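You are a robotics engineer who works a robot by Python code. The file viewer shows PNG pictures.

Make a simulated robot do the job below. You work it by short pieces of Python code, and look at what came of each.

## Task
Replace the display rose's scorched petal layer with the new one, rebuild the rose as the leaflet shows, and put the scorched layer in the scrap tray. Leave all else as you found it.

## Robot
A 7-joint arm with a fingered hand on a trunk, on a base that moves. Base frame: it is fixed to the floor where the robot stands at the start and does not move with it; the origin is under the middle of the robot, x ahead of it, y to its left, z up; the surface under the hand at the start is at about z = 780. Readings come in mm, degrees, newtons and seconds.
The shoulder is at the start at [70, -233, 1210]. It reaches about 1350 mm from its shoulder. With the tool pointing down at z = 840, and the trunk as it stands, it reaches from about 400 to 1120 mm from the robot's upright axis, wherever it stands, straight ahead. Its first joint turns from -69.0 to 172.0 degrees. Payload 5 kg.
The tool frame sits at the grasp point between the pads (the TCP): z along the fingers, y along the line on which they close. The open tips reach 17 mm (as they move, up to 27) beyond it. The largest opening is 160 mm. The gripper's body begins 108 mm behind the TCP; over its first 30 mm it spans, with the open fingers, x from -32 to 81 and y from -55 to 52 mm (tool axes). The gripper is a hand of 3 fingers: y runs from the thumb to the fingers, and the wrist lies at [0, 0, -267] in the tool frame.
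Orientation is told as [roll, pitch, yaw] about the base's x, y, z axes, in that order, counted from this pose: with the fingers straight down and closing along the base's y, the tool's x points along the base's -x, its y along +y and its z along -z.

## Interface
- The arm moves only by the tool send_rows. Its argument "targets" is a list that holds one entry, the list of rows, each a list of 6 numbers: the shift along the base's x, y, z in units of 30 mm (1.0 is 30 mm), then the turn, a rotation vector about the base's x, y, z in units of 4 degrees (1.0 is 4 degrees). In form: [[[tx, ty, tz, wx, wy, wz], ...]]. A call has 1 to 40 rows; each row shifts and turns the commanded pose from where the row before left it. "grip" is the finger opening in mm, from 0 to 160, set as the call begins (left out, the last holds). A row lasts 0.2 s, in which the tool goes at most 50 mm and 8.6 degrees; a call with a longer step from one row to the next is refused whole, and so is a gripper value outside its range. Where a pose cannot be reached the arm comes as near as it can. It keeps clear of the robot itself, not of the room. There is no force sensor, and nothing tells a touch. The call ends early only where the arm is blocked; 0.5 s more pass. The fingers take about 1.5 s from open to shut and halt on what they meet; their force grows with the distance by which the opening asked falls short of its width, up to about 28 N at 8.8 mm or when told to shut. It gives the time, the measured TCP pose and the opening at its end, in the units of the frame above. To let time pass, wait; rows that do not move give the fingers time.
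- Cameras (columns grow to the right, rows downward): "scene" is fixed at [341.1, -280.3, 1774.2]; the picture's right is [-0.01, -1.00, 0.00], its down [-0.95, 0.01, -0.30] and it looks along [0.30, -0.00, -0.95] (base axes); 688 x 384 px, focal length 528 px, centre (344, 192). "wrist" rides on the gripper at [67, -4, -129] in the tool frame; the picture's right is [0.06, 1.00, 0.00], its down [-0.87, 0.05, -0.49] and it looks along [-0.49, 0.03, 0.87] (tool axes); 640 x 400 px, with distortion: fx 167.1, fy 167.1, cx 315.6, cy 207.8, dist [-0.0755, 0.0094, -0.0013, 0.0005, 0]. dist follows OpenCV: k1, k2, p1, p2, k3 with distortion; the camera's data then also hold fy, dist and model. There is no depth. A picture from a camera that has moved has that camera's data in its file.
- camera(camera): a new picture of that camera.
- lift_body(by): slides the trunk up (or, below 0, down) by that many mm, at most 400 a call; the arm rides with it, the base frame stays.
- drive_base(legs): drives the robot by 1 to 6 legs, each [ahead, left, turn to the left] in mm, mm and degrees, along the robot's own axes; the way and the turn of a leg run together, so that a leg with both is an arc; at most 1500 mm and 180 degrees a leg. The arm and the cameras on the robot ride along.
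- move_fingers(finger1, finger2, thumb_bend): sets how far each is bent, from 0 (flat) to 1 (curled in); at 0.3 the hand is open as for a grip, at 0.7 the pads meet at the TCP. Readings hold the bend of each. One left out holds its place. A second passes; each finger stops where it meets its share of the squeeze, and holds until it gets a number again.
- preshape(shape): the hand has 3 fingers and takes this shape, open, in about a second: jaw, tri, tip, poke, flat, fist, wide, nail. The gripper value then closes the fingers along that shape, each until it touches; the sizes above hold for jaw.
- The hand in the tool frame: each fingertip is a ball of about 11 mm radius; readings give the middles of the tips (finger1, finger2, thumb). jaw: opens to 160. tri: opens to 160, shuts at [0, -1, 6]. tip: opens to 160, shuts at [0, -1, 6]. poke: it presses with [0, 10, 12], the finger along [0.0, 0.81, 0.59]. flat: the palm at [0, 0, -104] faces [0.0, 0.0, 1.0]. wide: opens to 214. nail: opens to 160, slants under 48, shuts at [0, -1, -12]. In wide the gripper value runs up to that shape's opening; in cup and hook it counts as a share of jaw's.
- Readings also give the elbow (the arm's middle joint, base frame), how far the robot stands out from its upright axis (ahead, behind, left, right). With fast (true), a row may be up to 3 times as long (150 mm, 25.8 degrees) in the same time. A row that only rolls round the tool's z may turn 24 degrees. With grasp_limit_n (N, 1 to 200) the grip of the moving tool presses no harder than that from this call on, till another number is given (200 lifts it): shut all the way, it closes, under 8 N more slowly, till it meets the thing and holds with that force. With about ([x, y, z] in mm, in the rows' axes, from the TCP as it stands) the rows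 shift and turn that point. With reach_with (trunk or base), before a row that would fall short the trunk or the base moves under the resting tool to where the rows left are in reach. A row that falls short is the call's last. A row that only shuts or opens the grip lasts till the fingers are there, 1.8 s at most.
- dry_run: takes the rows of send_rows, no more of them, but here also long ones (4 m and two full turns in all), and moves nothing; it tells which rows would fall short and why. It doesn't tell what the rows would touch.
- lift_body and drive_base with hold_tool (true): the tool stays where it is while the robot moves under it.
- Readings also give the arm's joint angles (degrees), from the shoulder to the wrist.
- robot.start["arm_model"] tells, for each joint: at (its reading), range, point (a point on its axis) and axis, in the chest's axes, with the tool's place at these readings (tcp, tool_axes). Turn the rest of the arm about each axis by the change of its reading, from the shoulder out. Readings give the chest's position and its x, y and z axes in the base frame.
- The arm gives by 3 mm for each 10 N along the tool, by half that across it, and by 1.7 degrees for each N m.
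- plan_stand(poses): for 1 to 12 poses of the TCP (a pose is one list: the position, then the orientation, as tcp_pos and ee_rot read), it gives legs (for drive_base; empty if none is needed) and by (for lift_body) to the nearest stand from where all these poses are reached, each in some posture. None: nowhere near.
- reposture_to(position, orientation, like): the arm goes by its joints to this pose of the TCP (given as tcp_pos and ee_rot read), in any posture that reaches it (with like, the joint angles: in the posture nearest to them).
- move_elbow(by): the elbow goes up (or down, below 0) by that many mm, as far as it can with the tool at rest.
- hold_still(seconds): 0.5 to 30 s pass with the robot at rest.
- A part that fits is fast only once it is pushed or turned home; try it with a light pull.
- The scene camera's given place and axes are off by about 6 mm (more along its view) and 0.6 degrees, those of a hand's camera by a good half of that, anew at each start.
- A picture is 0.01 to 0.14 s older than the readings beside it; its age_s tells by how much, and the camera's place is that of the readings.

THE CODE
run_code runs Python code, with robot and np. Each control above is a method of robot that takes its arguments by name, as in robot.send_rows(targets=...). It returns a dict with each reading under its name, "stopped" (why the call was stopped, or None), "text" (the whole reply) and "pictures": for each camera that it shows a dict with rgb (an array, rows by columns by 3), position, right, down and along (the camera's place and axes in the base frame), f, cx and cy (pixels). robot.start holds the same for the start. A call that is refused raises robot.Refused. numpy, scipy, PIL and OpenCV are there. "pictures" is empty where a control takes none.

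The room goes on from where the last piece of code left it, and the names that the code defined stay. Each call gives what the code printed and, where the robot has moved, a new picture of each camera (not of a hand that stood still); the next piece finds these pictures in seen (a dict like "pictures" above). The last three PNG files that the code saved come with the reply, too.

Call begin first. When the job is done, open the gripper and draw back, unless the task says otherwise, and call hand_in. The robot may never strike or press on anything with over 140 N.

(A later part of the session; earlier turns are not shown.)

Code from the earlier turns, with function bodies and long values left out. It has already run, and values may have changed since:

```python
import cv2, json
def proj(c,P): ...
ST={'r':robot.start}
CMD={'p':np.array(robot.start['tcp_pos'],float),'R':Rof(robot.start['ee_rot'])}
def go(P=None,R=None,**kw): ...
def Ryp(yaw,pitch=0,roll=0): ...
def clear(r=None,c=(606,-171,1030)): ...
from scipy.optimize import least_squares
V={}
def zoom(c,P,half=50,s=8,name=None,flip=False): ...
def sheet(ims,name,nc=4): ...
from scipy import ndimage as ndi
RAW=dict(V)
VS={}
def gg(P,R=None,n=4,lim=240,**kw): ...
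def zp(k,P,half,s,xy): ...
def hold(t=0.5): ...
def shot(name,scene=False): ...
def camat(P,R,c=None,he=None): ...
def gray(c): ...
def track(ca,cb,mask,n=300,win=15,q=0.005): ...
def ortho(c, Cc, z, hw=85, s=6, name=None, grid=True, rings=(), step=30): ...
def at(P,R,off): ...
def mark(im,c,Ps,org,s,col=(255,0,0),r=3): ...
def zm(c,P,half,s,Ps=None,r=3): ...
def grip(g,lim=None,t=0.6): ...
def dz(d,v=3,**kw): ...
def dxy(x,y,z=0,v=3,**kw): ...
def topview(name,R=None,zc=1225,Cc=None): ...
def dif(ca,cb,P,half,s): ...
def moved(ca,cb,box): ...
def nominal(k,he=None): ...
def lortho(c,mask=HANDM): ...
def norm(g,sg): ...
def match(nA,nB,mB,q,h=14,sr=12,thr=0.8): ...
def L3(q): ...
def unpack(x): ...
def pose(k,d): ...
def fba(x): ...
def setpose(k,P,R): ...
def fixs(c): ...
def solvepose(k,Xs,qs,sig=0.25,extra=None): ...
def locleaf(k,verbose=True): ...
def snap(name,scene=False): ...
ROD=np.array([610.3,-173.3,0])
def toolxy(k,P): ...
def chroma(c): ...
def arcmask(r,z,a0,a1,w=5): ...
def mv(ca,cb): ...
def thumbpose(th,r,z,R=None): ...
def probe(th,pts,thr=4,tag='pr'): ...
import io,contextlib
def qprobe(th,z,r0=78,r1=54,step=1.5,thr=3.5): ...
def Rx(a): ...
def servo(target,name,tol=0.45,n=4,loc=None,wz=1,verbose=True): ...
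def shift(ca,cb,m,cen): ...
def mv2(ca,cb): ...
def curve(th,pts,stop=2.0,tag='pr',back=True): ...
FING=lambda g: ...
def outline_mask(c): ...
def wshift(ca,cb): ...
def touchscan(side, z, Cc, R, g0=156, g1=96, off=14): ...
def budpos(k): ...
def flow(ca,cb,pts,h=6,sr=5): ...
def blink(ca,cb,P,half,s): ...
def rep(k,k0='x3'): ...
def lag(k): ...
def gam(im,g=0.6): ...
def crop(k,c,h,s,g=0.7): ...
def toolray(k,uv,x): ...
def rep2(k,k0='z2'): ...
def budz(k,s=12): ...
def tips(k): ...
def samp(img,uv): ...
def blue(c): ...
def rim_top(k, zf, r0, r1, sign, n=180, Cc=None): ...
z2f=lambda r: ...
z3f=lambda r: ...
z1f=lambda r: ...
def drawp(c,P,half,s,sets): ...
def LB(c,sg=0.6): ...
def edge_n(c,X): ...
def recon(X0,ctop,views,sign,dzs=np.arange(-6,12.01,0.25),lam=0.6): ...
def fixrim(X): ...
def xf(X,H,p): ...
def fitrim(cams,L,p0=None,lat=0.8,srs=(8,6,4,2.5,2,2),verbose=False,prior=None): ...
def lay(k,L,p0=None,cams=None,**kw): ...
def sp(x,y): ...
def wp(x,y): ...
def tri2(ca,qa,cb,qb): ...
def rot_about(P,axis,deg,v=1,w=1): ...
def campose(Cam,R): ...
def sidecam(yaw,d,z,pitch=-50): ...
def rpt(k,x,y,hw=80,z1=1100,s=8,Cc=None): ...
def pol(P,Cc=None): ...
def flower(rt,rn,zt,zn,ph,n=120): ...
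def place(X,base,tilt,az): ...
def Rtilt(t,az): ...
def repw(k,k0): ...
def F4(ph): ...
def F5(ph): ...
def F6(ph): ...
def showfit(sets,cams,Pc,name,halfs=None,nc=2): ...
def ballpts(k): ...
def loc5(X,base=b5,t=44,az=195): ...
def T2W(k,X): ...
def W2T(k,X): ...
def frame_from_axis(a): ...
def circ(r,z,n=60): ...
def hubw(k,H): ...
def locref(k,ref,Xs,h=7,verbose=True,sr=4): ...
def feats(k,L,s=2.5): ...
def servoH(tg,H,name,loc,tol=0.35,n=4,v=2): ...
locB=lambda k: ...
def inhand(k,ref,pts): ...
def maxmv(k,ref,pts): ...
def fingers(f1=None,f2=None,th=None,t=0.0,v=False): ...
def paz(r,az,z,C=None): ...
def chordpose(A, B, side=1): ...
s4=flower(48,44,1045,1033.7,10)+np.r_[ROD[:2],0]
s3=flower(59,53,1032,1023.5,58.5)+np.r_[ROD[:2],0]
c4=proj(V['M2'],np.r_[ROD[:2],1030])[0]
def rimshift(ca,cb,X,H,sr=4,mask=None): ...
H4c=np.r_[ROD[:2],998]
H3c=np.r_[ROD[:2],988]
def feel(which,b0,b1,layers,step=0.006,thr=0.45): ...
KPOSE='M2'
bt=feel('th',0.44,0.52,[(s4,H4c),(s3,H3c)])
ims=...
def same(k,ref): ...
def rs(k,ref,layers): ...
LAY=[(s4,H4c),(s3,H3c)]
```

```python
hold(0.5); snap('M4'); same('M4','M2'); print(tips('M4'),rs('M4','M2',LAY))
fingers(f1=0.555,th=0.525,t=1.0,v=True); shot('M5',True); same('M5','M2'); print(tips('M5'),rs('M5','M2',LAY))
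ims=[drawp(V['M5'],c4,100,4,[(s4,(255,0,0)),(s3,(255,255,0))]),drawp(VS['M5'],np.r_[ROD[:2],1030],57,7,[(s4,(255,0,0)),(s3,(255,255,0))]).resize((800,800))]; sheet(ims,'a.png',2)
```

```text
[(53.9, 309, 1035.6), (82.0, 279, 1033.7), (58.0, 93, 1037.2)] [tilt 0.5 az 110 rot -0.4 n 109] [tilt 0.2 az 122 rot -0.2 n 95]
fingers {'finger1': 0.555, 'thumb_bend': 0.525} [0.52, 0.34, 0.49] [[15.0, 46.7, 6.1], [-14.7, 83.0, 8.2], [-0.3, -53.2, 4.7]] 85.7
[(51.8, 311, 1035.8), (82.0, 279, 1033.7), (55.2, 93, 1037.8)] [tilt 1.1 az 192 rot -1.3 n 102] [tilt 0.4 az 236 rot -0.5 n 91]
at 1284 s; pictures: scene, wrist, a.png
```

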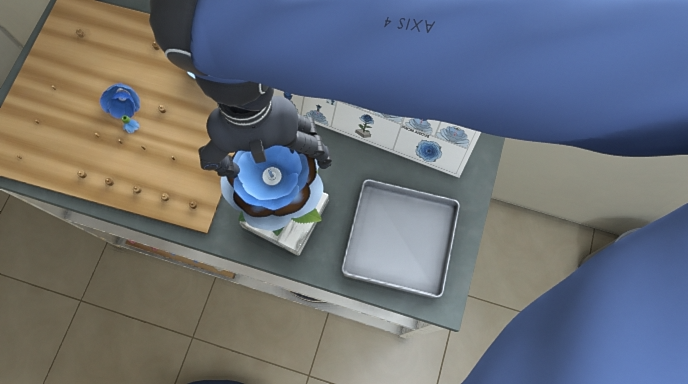

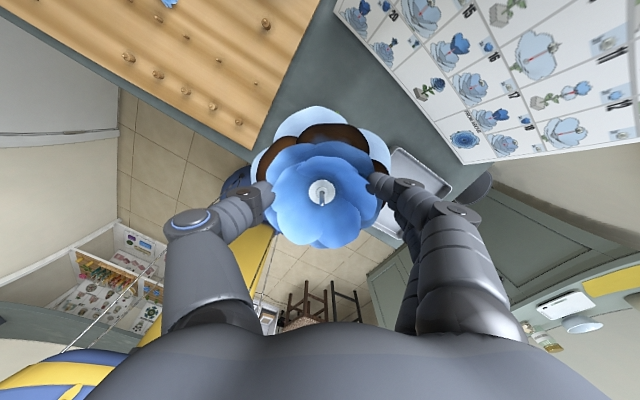

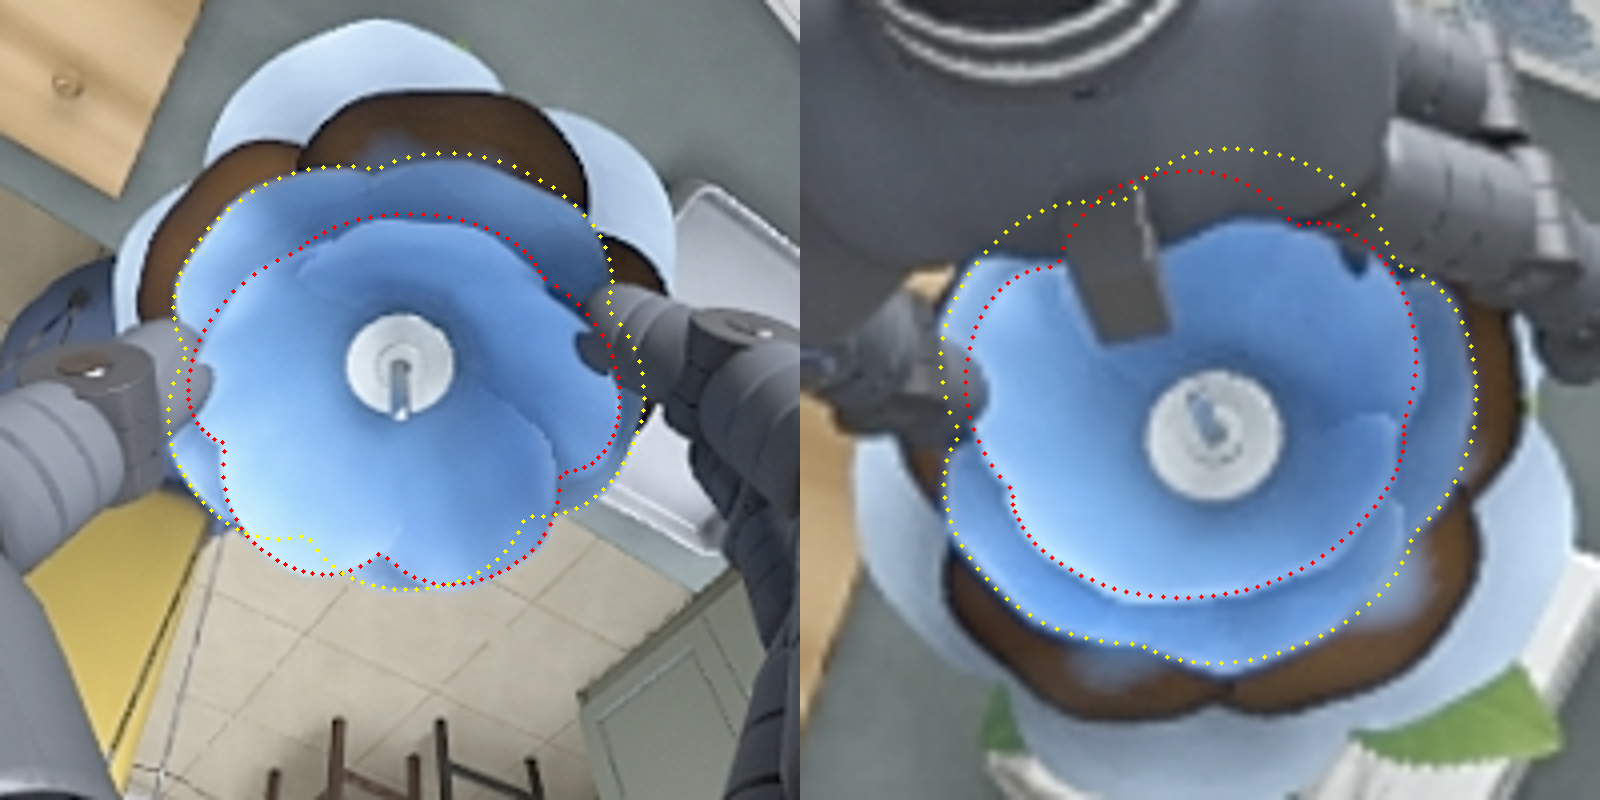

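```python
def wcen(c,uv0,rad):
    # centre of the white washer disc in a picture
    rgb=c['rgb'].astype(float); x0,y0=np.round(uv0).astype(int); R_=int(rad*1.5)+2
    P=rgb[y0-R_:y0+R_+1,x0-R_:x0+R_+1]; s=np.clip((P[...,0]/(P[...,2]+1)-0.55)/0.3,0,1)
    s=cv2.resize(s.astype(np.float32),None,fx=8,fy=8,interpolation=cv2.INTER_CUBIC); lab,n=ndi.label(s>0.5)
    cc=lab[lab.shape[0]//2-16:lab.shape[0]//2+16,lab.shape[1]//2-24:lab.shape[1]//2+24]; i=np.bincount(cc[cc>0]).argmax()
    m=ndi.binary_fill_holes(lab==i); cn=max(cv2.findContours(m.astype(np.uint8),0,1)[0],key=len)[:,0].astype(float)
    e=cv2.fitEllipse(cn.astype(np.float32)); return (np.array(e[0])+0.5)/8-0.5+[x0-R_,y0-R_],np.array(e[1])/8
w0=wcen(V['M5'],proj(V['M5'],np.r_[ROD[:2],1008])[0],13); print(w0)
Pl=V['M2']['tcp'].copy()
def upstep(k,d,ref,prev,layers,gain=0.8,v=2,loc=None):
    e=Pl-V[prev]['tcp']; e[2]=0
    with contextlib.redirect_stdout(io.StringIO()): go(CMD['p']+e*gain+[0,0,d],None,v=v,quiet=True)
    shot(k,True); (loc or lag)(k); V[k+'h']=camat(V[ref]['tcp'],V[ref]['R'],RAW[k])
    print(k,V[k]['tcp']-Pl,ST['r']['fingertips'],'inhand',rs(k+'h',ref,layers[:1]),'world',rs(k,ref,layers[1:]))
upstep('N1',8,'M5','M5',LAY); print(wcen(V['N1'],w0[0],13))
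ims=[gam(zoom(V[k],c4,100,4),0.75) for k in ('M5','N1')]; sheet(ims,'a.png',2)
```

```text
(array([321.58, 191.23]), array([23.86, 26.71]))
N1 [-0.74  0.7   8.45] [[15.0, 46.7, 6.1], [-14.7, 83.0, 8.2], [-0.3, -53.2, 4.7]] inhand [tilt 0.3 az 236 rot 0.1 n 89] world [tilt 0.9 az 61 rot 0.5 n 65]
(array([321.84, 190.98]), array([24.43, 26.55]))
at 1286 s; pictures: scene, wrist, a.png
```

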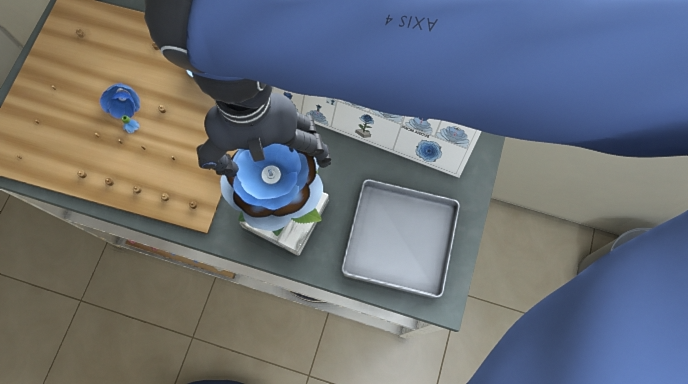

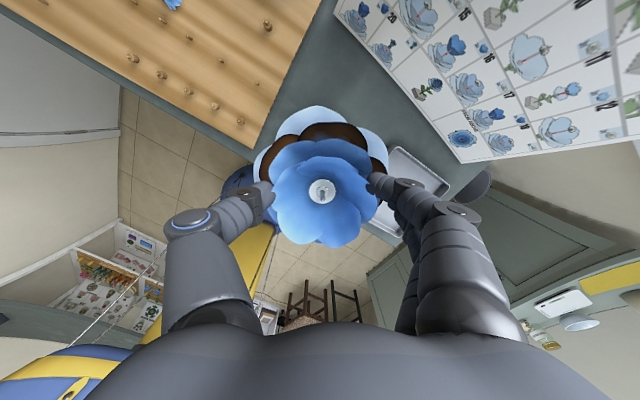

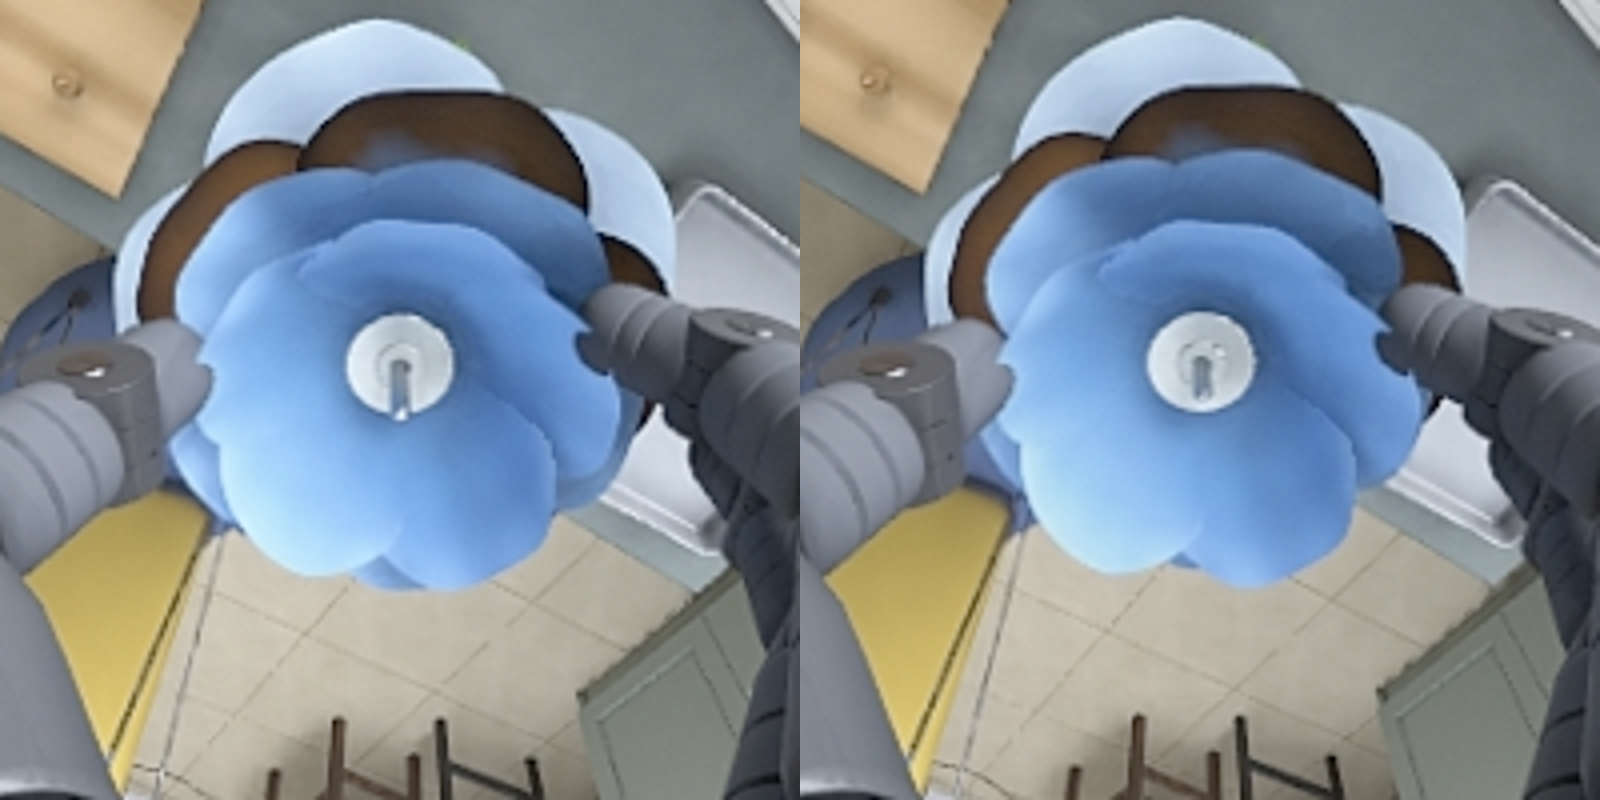

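```python
prev='N1'
for i in range(2,5):
    k='N%d'%i; upstep(k,8,'M5',prev,LAY); print('   ',wcen(V[k],w0[0],13)[0]-w0[0]); prev=k
ims=[gam(zoom(V[k],c4,100,4),0.75) for k in ('N3','N4')]; sheet(ims,'a.png',2)
```

```text
N2 [-0.32 -0.14 16.08] [[15.0, 46.7, 6.1], [-14.7, 83.0, 8.2], [-0.3, -53.2, 4.7]] inhand [tilt 0.2 az 216 rot 0.0 n 84] world [tilt 0.7 az 18 rot 0.4 n 61]
    [ 0.03 -0.2 ]
N3 [ 0.22 -0.36 24.  ] [[14.3, 45.8, 6.2], [-14.7, 83.0, 8.2], [-0.3, -53.2, 4.7]] inhand [tilt 0.2 az 160 rot -0.1 n 80] world [tilt 1.0 az 7 rot 0.4 n 61]
    [-0.22  0.04]
N4 [ 0.78  0.58 32.17] [[14.3, 45.8, 6.2], [-14.7, 83.0, 8.2], [-0.3, -53.2, 4.7]] inhand [tilt 0.1 az 238 rot 0.0 n 74] world [tilt 1.1 az 8 rot 0.9 n 57]
    [0.08 0.46]
at 1291 s; pictures: scene, wrist, a.png
```

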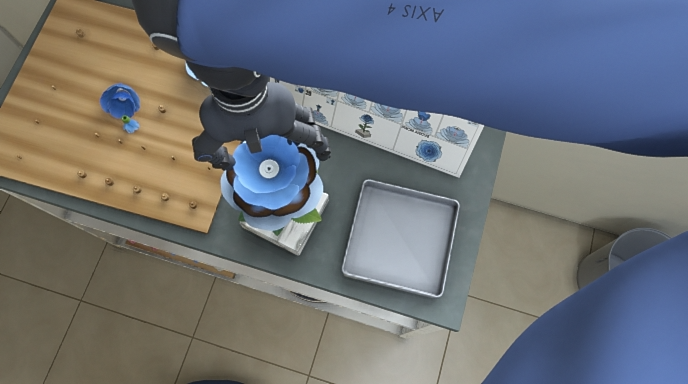

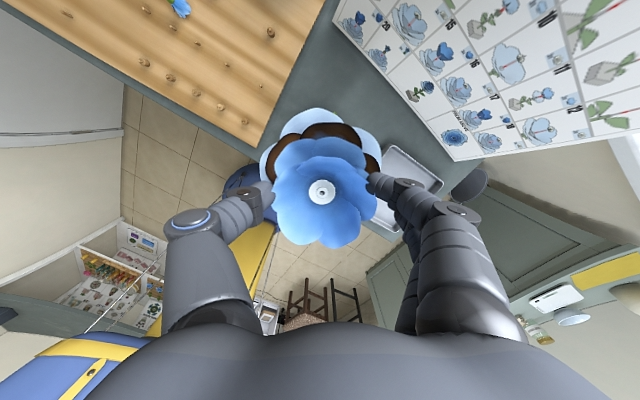

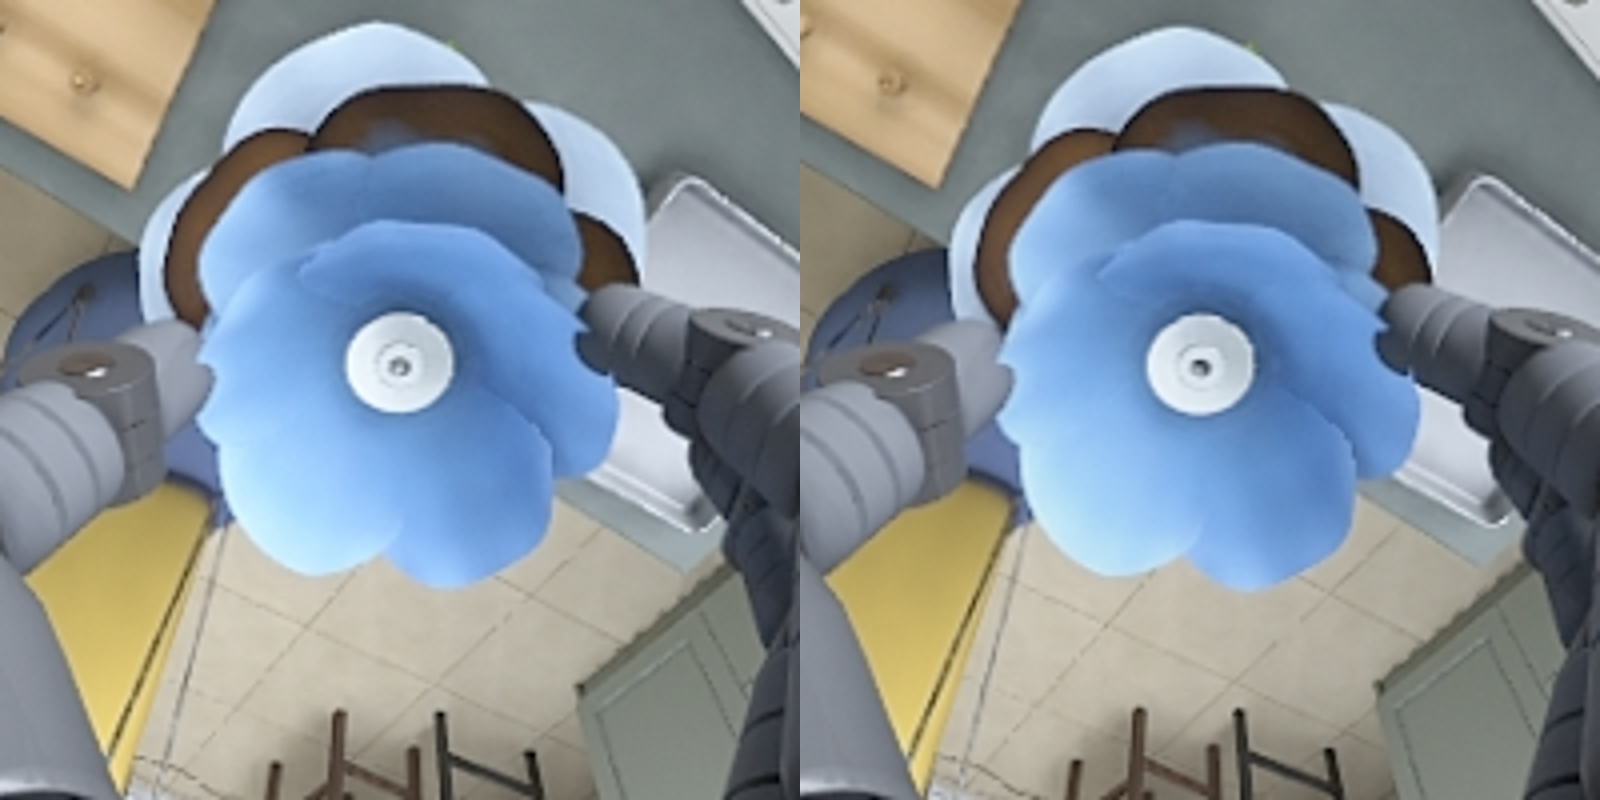

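```python
upstep('N5',12,'M5','N4',LAY); print('   ',wcen(V['N5'],w0[0],13)[0]-w0[0])
HUB4=W2T('M5',np.r_[ROD[:2],996.])[0]; print(HUB4)
upstep('N6',50,'M5','N5',LAY,v=6); print('   ',wcen(V['N6'],w0[0],13)[0]-w0[0])
ims=[gam(zoom(V[k],c4,100,4),0.75) for k in ('N5','N6')]; sheet(ims,'a.png',2)
```

```text
N5 [-0.77 -0.46 43.66] [[14.3, 45.8, 6.2], [-14.7, 83.0, 8.2], [-0.3, -53.2, 4.7]] inhand [tilt 0.6 az 230 rot 0.0 n 65] world [tilt 1.4 az 353 rot 0.8 n 53]
    [ 0.02 -0.11]
[-9.48  1.41 46.28]
N6 [ 1.12 -0.56 94.89] [[14.3, 45.8, 6.2], [-14.7, 83.0, 8.2], [-0.3, -53.2, 4.7]] inhand [tilt 0.6 az 213 rot 0.2 n 64] world [tilt 1.9 az 345 rot 1.7 n 49]
    [ 0.02 -0.09]
at 1296 s; pictures: scene, wrist, a.png
```

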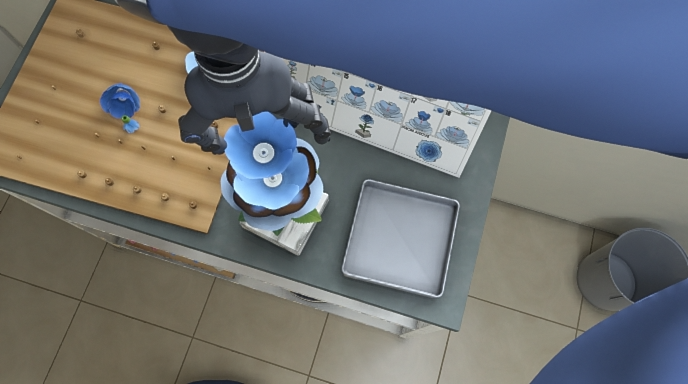

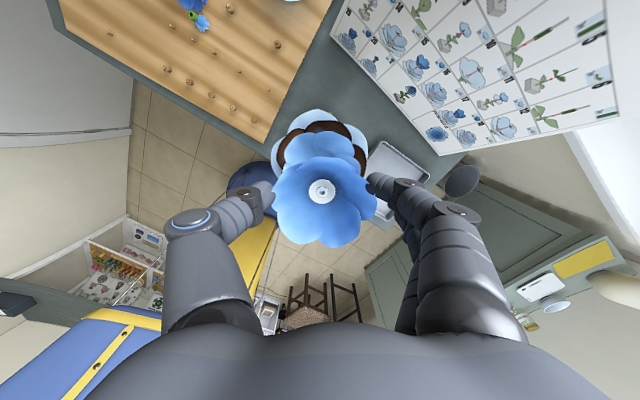

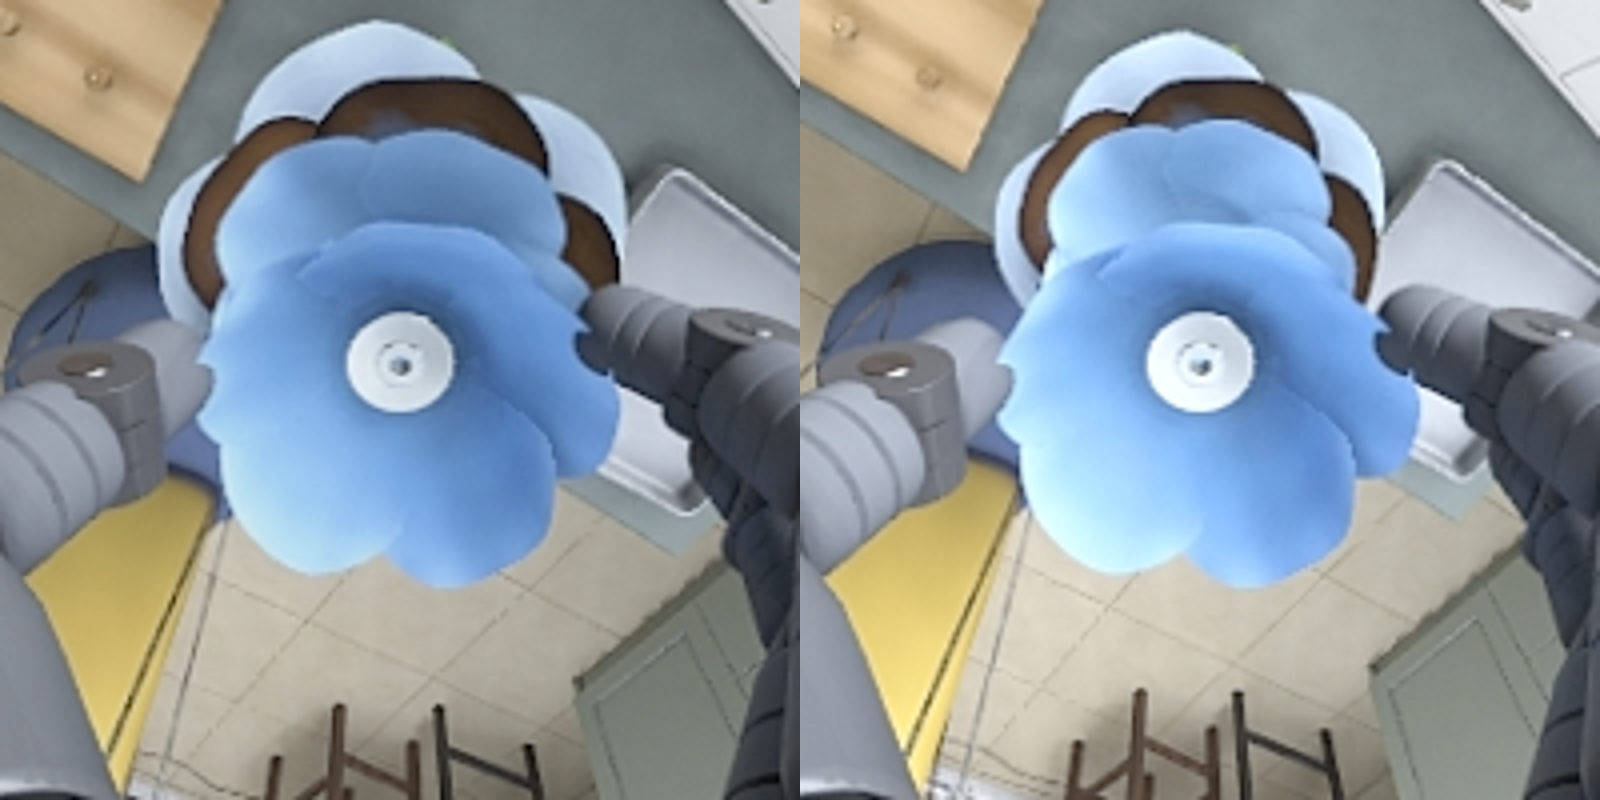

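```python
S4=np.array([850,372,787.])
Rn=Ryp(192); Pn=at(S4,Rn,HUB4)
go([720,20,1120],Rn,v=16,quiet=True); print(clear())
go(Pn+[0,0,170],None,v=16,quiet=True); print(clear())
go(Pn+[0,0,60],None,v=12,quiet=True); shot('O0',True)
go(CMD['p']+(Pn+[0,0,12]-V['O0']['tcp']),None,v=8); shot('O1',True); print(clear(),hubw('O1',HUB4)-S4)
V['O1h']=camat(V['M5']['tcp'],V['M5']['R'],RAW['O1']); print(rs('O1h','M5',LAY[:1]),wcen(V['O1'],w0[0],13)[0]-w0[0])
```

```text
[576, 498, 426, 380, 243]
  ERR [ 0.32 -2.55  0.82]
[494, 512, 652, 633, 604]
  ERR [ 1.02 -2.25  0.62]
t 1310.1 tcp [859.7, 375.2, 848.3] rot [-0.1, -0.4, -167.8] open 85.4 stop None J [88.3, -17.3, -122.0, 46.6, -64.9, 19.8, -123.5]
  ERR [ 1.   -1.37  3.66]
[407, 411, 611, 605, 604] [ 1.26 -1.5  15.54]
[tilt 0.3 az 327 rot 0.3 n 14] [ 0.18 -0.14]
at 1311 s; pictures: scene, wrist
```

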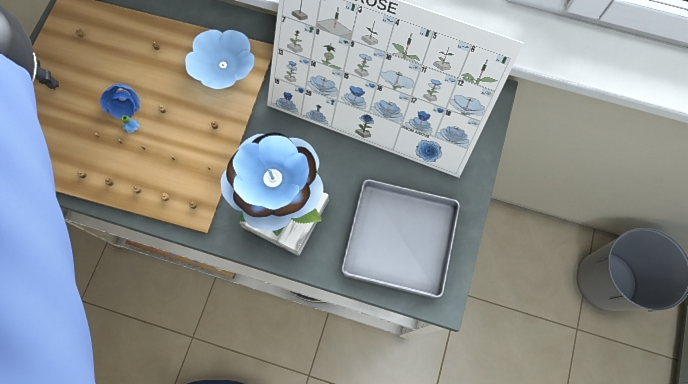

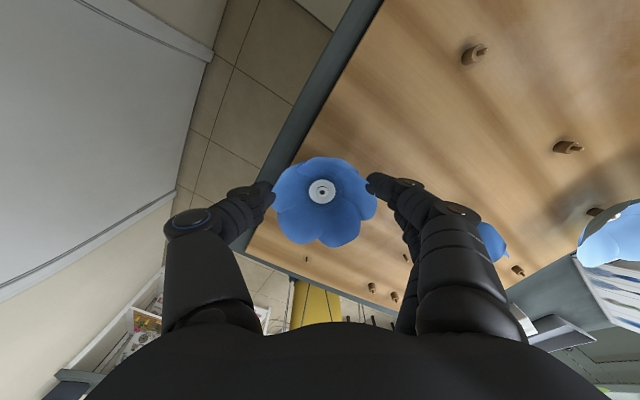

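```python
S4=np.array([846,358,787.])
go(CMD['p']+(S4+[0,0,7]-hubw('O1',HUB4)),None,v=4,quiet=True); shot('O2'); print(hubw('O2',HUB4)-S4)
def inh(k,ref,X,H):
    V[k+'h']=camat(V[ref]['tcp'],V[ref]['R'],RAW[k]); return rimshift(V[ref],V[k+'h'],X,H)
def setdown(pre,ref,HUBT,Xt,wrad,zmin,step=1.2,thr=0.35):
    # Xt: rim model in the tool frame
    X=T2W(ref,Xt); H=T2W(ref,HUBT)[0]; wr=wcen(V[ref],proj(V[ref],H+[0,0,12])[0],wrad)[0]
    for i in range(20):
        with contextlib.redirect_stdout(io.StringIO()): dz(-step,v=1,quiet=True)
        k='%s_%d'%(pre,i); shot(k); o=inh(k,ref,X,H); dw=wcen(V[k],wr,wrad)[0]-wr; h=hubw(k,HUBT)
        print(k,h,'tilt %.1f az %.0f rot %.1f n %d'%tuple(o),dw)
        if np.abs(dw).max()>thr or o[0]>0.6 or h[2]<zmin: break
    return k
X4t=W2T('M5',s4)
kk=setdown('O3','O2',HUB4,X4t,13,784.5)
ims=[gam(zoom(V[k],c4,100,4),0.6) for k in ('O2',kk)]; sheet(ims,'a.png',2)
```

```text
ERR [ 0.17 -2.08  2.7 ]
[-1.07  1.23  6.39]
O3_0 [844.58 359.49 791.04] tilt 0.0 az 176 rot 0.0 n 115 [-0.   -0.01]
O3_1 [845.31 358.33 790.5 ] tilt 0.0 az 300 rot -0.0 n 115 [ 0. -0.]
O3_2 [844.12 360.27 787.93] tilt 0.0 az 187 rot -0.0 n 115 [-0.01 -0.01]
O3_3 [844.88 360.01 787.48] tilt 0.0 az 201 rot -0.0 n 115 [ 0.01 -0.01]
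O3_4 [846.29 359.73 787.27] tilt 0.7 az 342 rot -0.5 n 115 [0.19 1.55]
at 1319 s; pictures: scene, wrist, a.png
```

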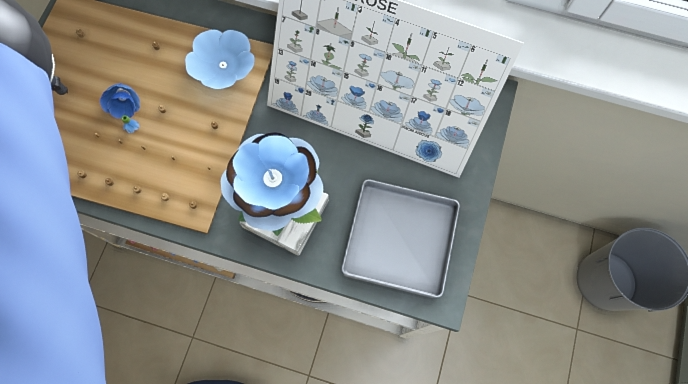

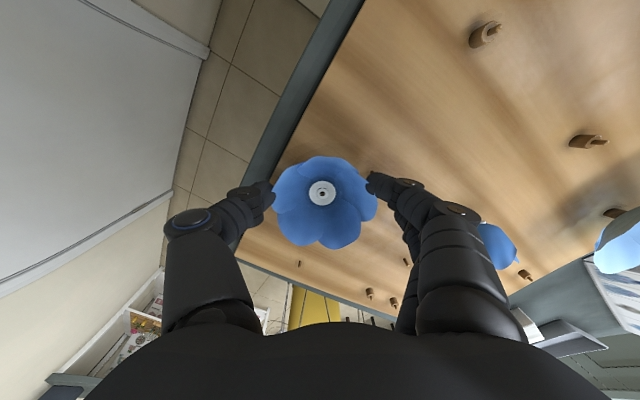

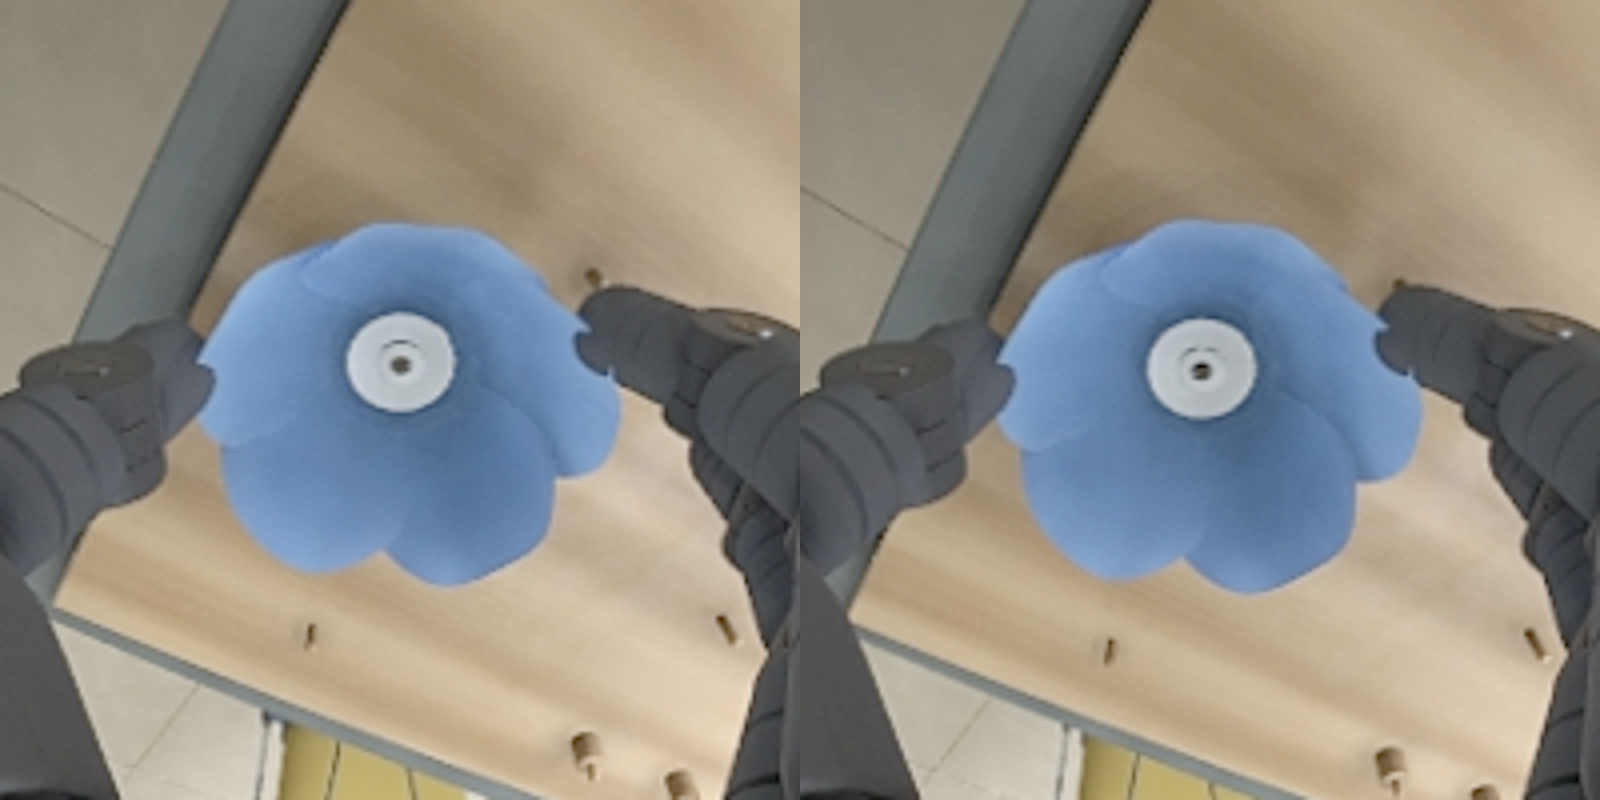

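```python
fingers(f1=0.5,th=0.47,t=0.7,v=True); snap('O4'); print(inh('O4','O2',T2W('O2',X4t),hubw('O2',HUB4)))
fingers(f1=0.47,th=0.445,t=0.7,v=True); snap('O5'); print(inh('O5','O2',T2W('O2',X4t),hubw('O2',HUB4)))
ims=[gam(zoom(V[k],c4,100,4),0.6) for k in ('O4','O5')]; sheet(ims,'a.png',2)
```

```text
fingers {'finger1': 0.5, 'thumb_bend': 0.47} [0.5, 0.31, 0.46] [[14.9, 49.3, 5.4], [-14.8, 86.7, 7.2], [0.6, -55.6, 4.6]] 93.0
[  1.68 326.57  -0.88 111.  ]
fingers {'finger1': 0.47, 'thumb_bend': 0.445} [0.47, 0.3, 0.43] [[15.3, 56.3, 5.9], [-15.8, 90.0, 6.0], [0.3, -62.1, 5.6]] 104.1
[  1.57 328.16  -0.85 105.  ]
at 1323 s; pictures: scene, wrist, a.png
```

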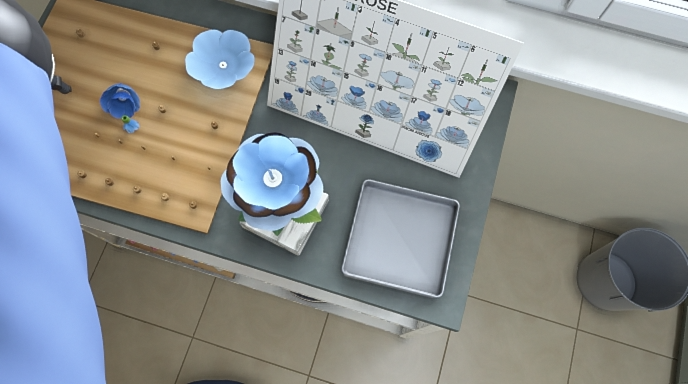

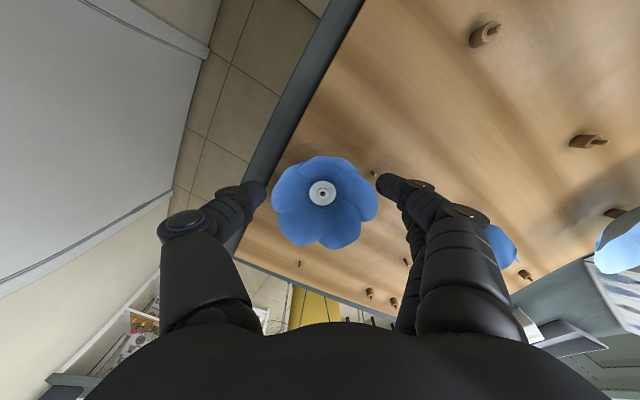

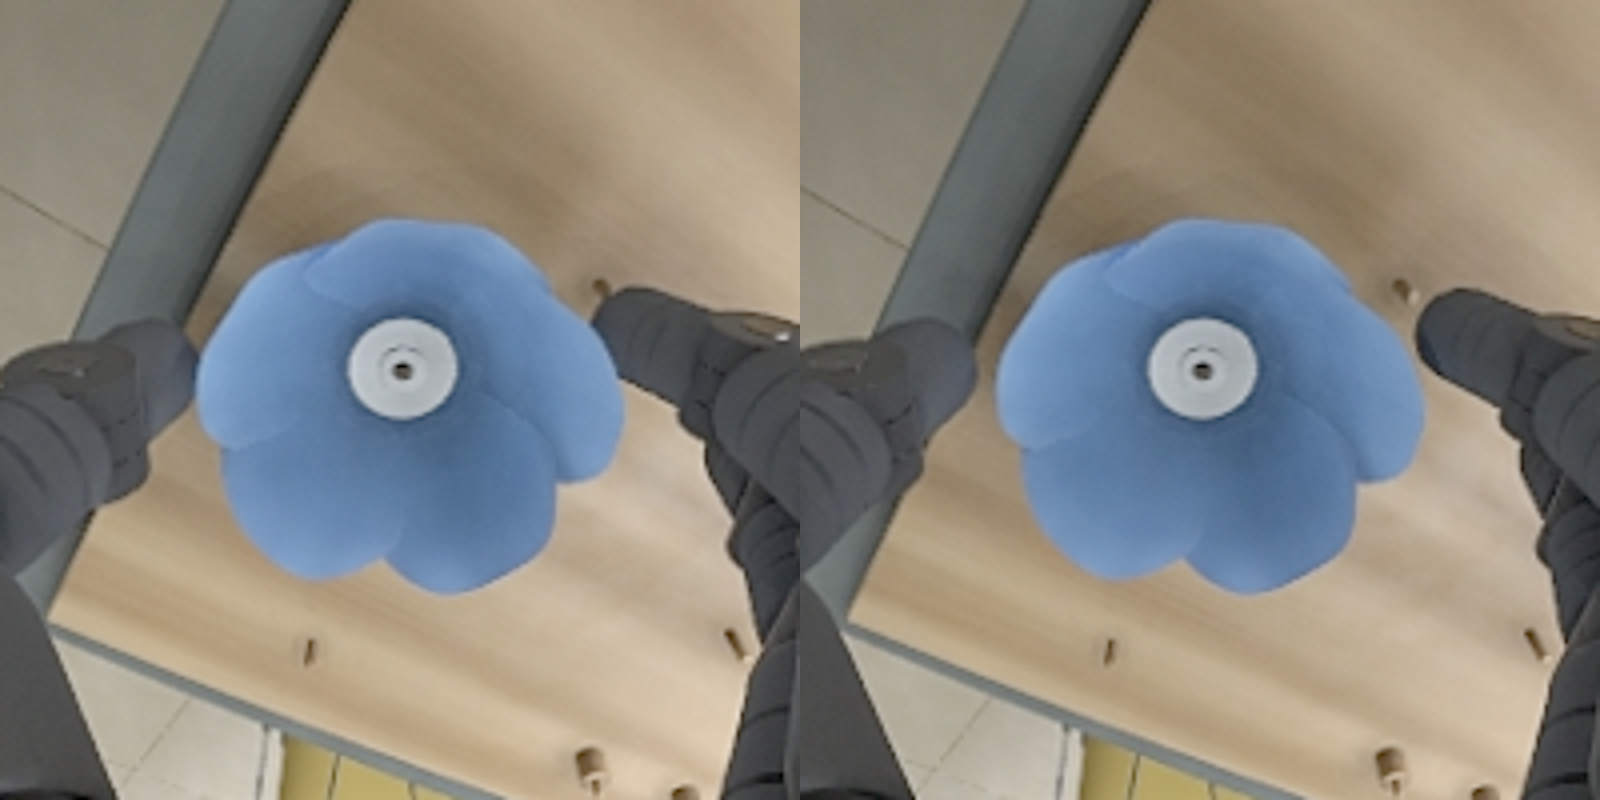

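```python
L4REL=dict(k='O5',tcp=V['O5']['tcp'].copy(),R=V['O5']['R'].copy())
grip(138,200)
dz(60,v=8,quiet=True); shot('O6'); go([830,330,1100],None,v=22,quiet=True)
go([700,0,1140],Ryp(201),v=25,quiet=True); print(clear())
topview('P0',Ryp(201),1200); locleaf('P0')
gam(ortho(V['P0'],ROD,1028,hw=85,s=6,rings=(50,60,70)),0.8).save('a.png')
gam(zoom(V['O6'],S4+[0,0,30],70,6),0.6).save('b.png')
```

```text
grip 138 -> 137.5 [0.36, 0.35, 0.36] [[15.1, 80.2, 5.3], [-14.7, 80.9, 7.7], [-0.1, -80.8, 4.9]] [855.6, 362.4, 833.7] [-0.1, -0.3, -167.8]
  ERR [ 0.57 -1.78  2.8 ]
  ERR [ 0.6 -1.7  3.3]
  ERR [ 0.8 -1.8  3. ]
[576, 506, 430, 382, 228]
t 1337.4 tcp [553.5, -206.3, 1072.2] rot [-0.3, -0.5, -158.8] open 137.5 stop None J [119.0, 55.0, -122.0, 133.2, -73.8, 7.0, -126.8]
  ERR [ 0.39 -2.01  3.54]
P0 n 34 tcp [ 553.3  -204.54 1072.38] rot [  -0.38   -0.5  -158.86] sd [0.32 0.32 0.34] rms 0.09
at 1338 s; pictures: scene, wrist, a.png, b.png
```

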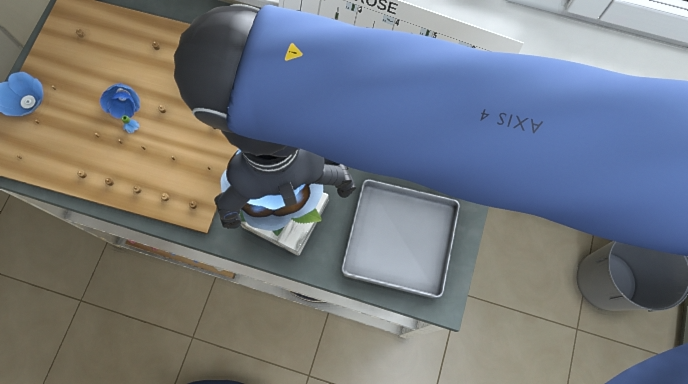

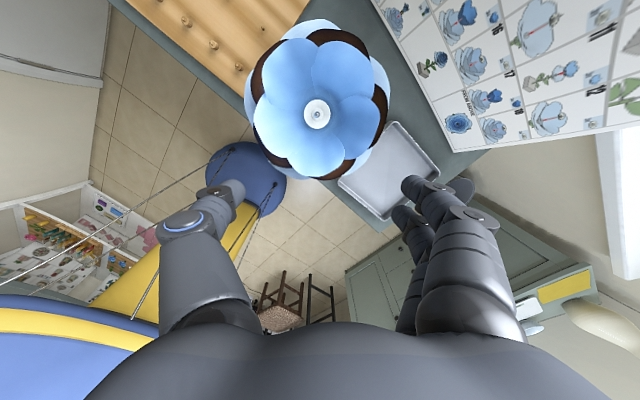

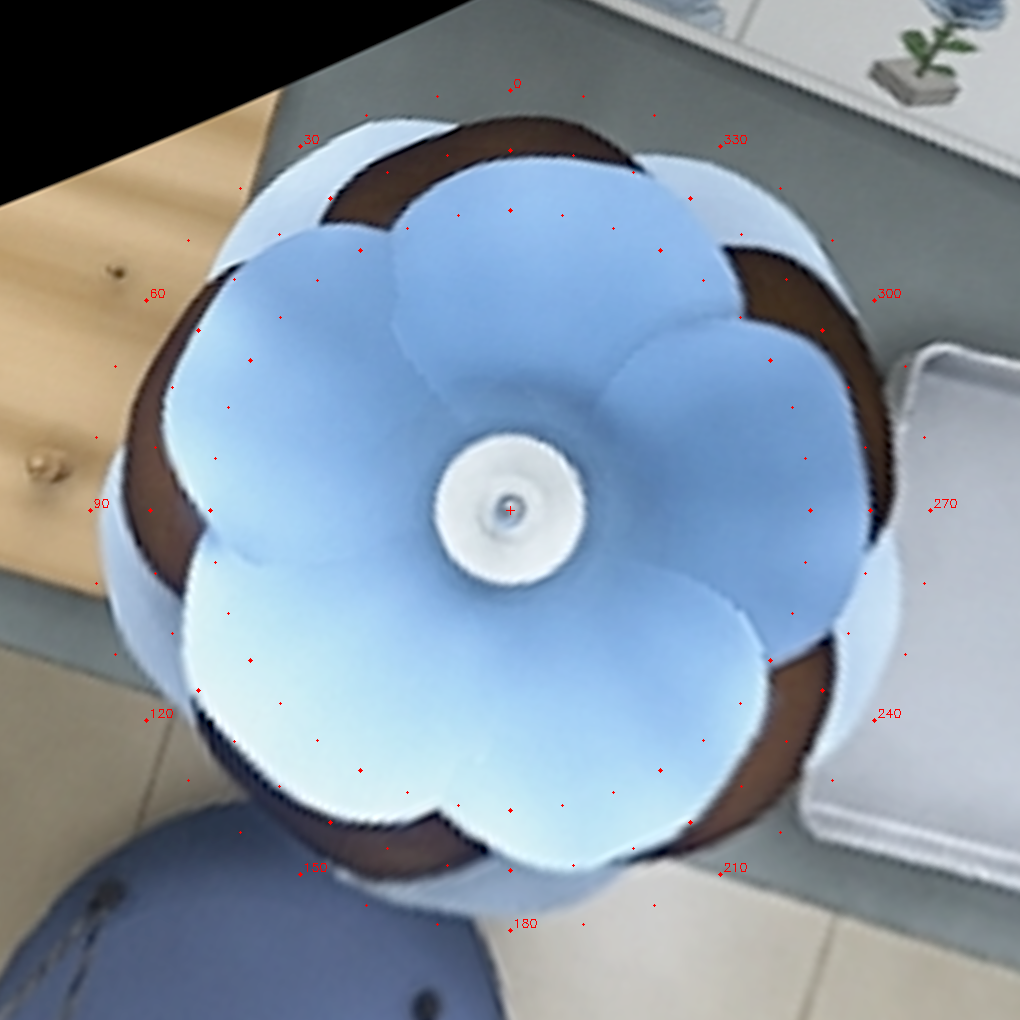

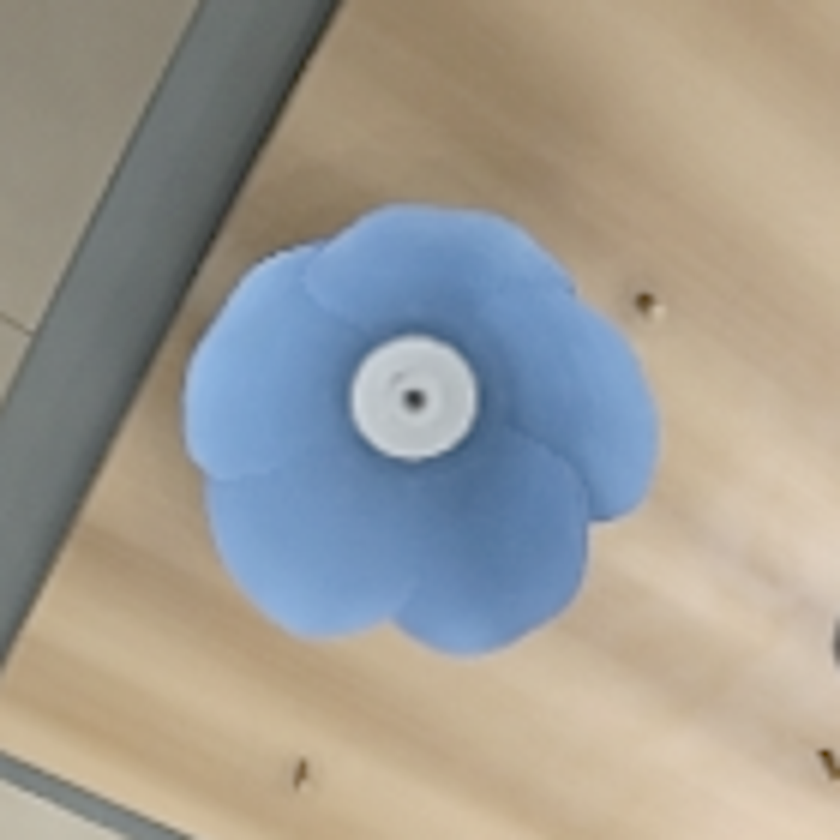

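```python
def arrive(P,R,name,up=28,loc=None,v=15):
    with contextlib.redirect_stdout(io.StringIO()):
        go(P+[0,0,up],R,v=v,quiet=True); shot(name,True); (loc or locleaf)(name,False)
        # correct the tool's small angle error as well
        dR=R@V[name]['R'].T
        go(CMD['p']+(P+[0,0,4]-V[name]['tcp']),dR@CMD['R'],v=5,quiet=True)
    servo(P,name,loc=loc)
Pg,Rg,hy,yw=chordpose(paz(68,122,1025.5),paz(67,266,1024.5),-1); print(Pg,hy,yw)
grip(146,200); grip(141,3)
arrive(Pg,Rg,'P1'); print(tips('P1'))
s3=flower(59.5,52,1032,1023,58.2)+np.r_[ROD[:2],0]; s2=flower(69.5,60,1016,1010,1.5)+np.r_[ROD[:2],0]; H2c=np.r_[ROD[:2],978]
c4=proj(V['P1'],np.r_[ROD[:2],1015])[0]
def two(k,sets,name='a.png',z=1020,half=110):
    ims=[drawp(V[k],c4,half,4,sets),drawp(VS[k],np.r_[ROD[:2],z],63,7,sets).resize((half*8,half*8))]; sheet(ims,name,2)
two('P1',[(s3,(255,0,0)),(s2,(255,255,0))])
```

```text
[ 597.24 -175.96 1030.6 ] 63.7568875744898 200.8470184966029
grip 146 -> 144.5 [0.33, 0.33, 0.34] [[15.2, 84.2, 6.3], [-15.4, 83.8, 6.8], [-0.6, -85.2, 5.3]] [553.8, -205.9, 1072.2] [-0.3, -0.5, -158.8]
grip 141 -> 140.2 [0.35, 0.35, 0.35] [[14.5, 81.3, 6.2], [-15.7, 81.0, 5.9], [-0.1, -83.7, 4.8]] [553.8, -205.9, 1072.2] [-0.3, -0.5, -158.8]
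P1 tcp [ 597.31 -175.79 1030.12] err [-0.07 -0.18  0.48] it 3 rot [   0.36    0.21 -159.32]
[(79.1, 292, 1024.5), (83.8, 271, 1024.7), (86.9, 119, 1024.8)]
at 1348 s; pictures: scene, wrist, a.png
```

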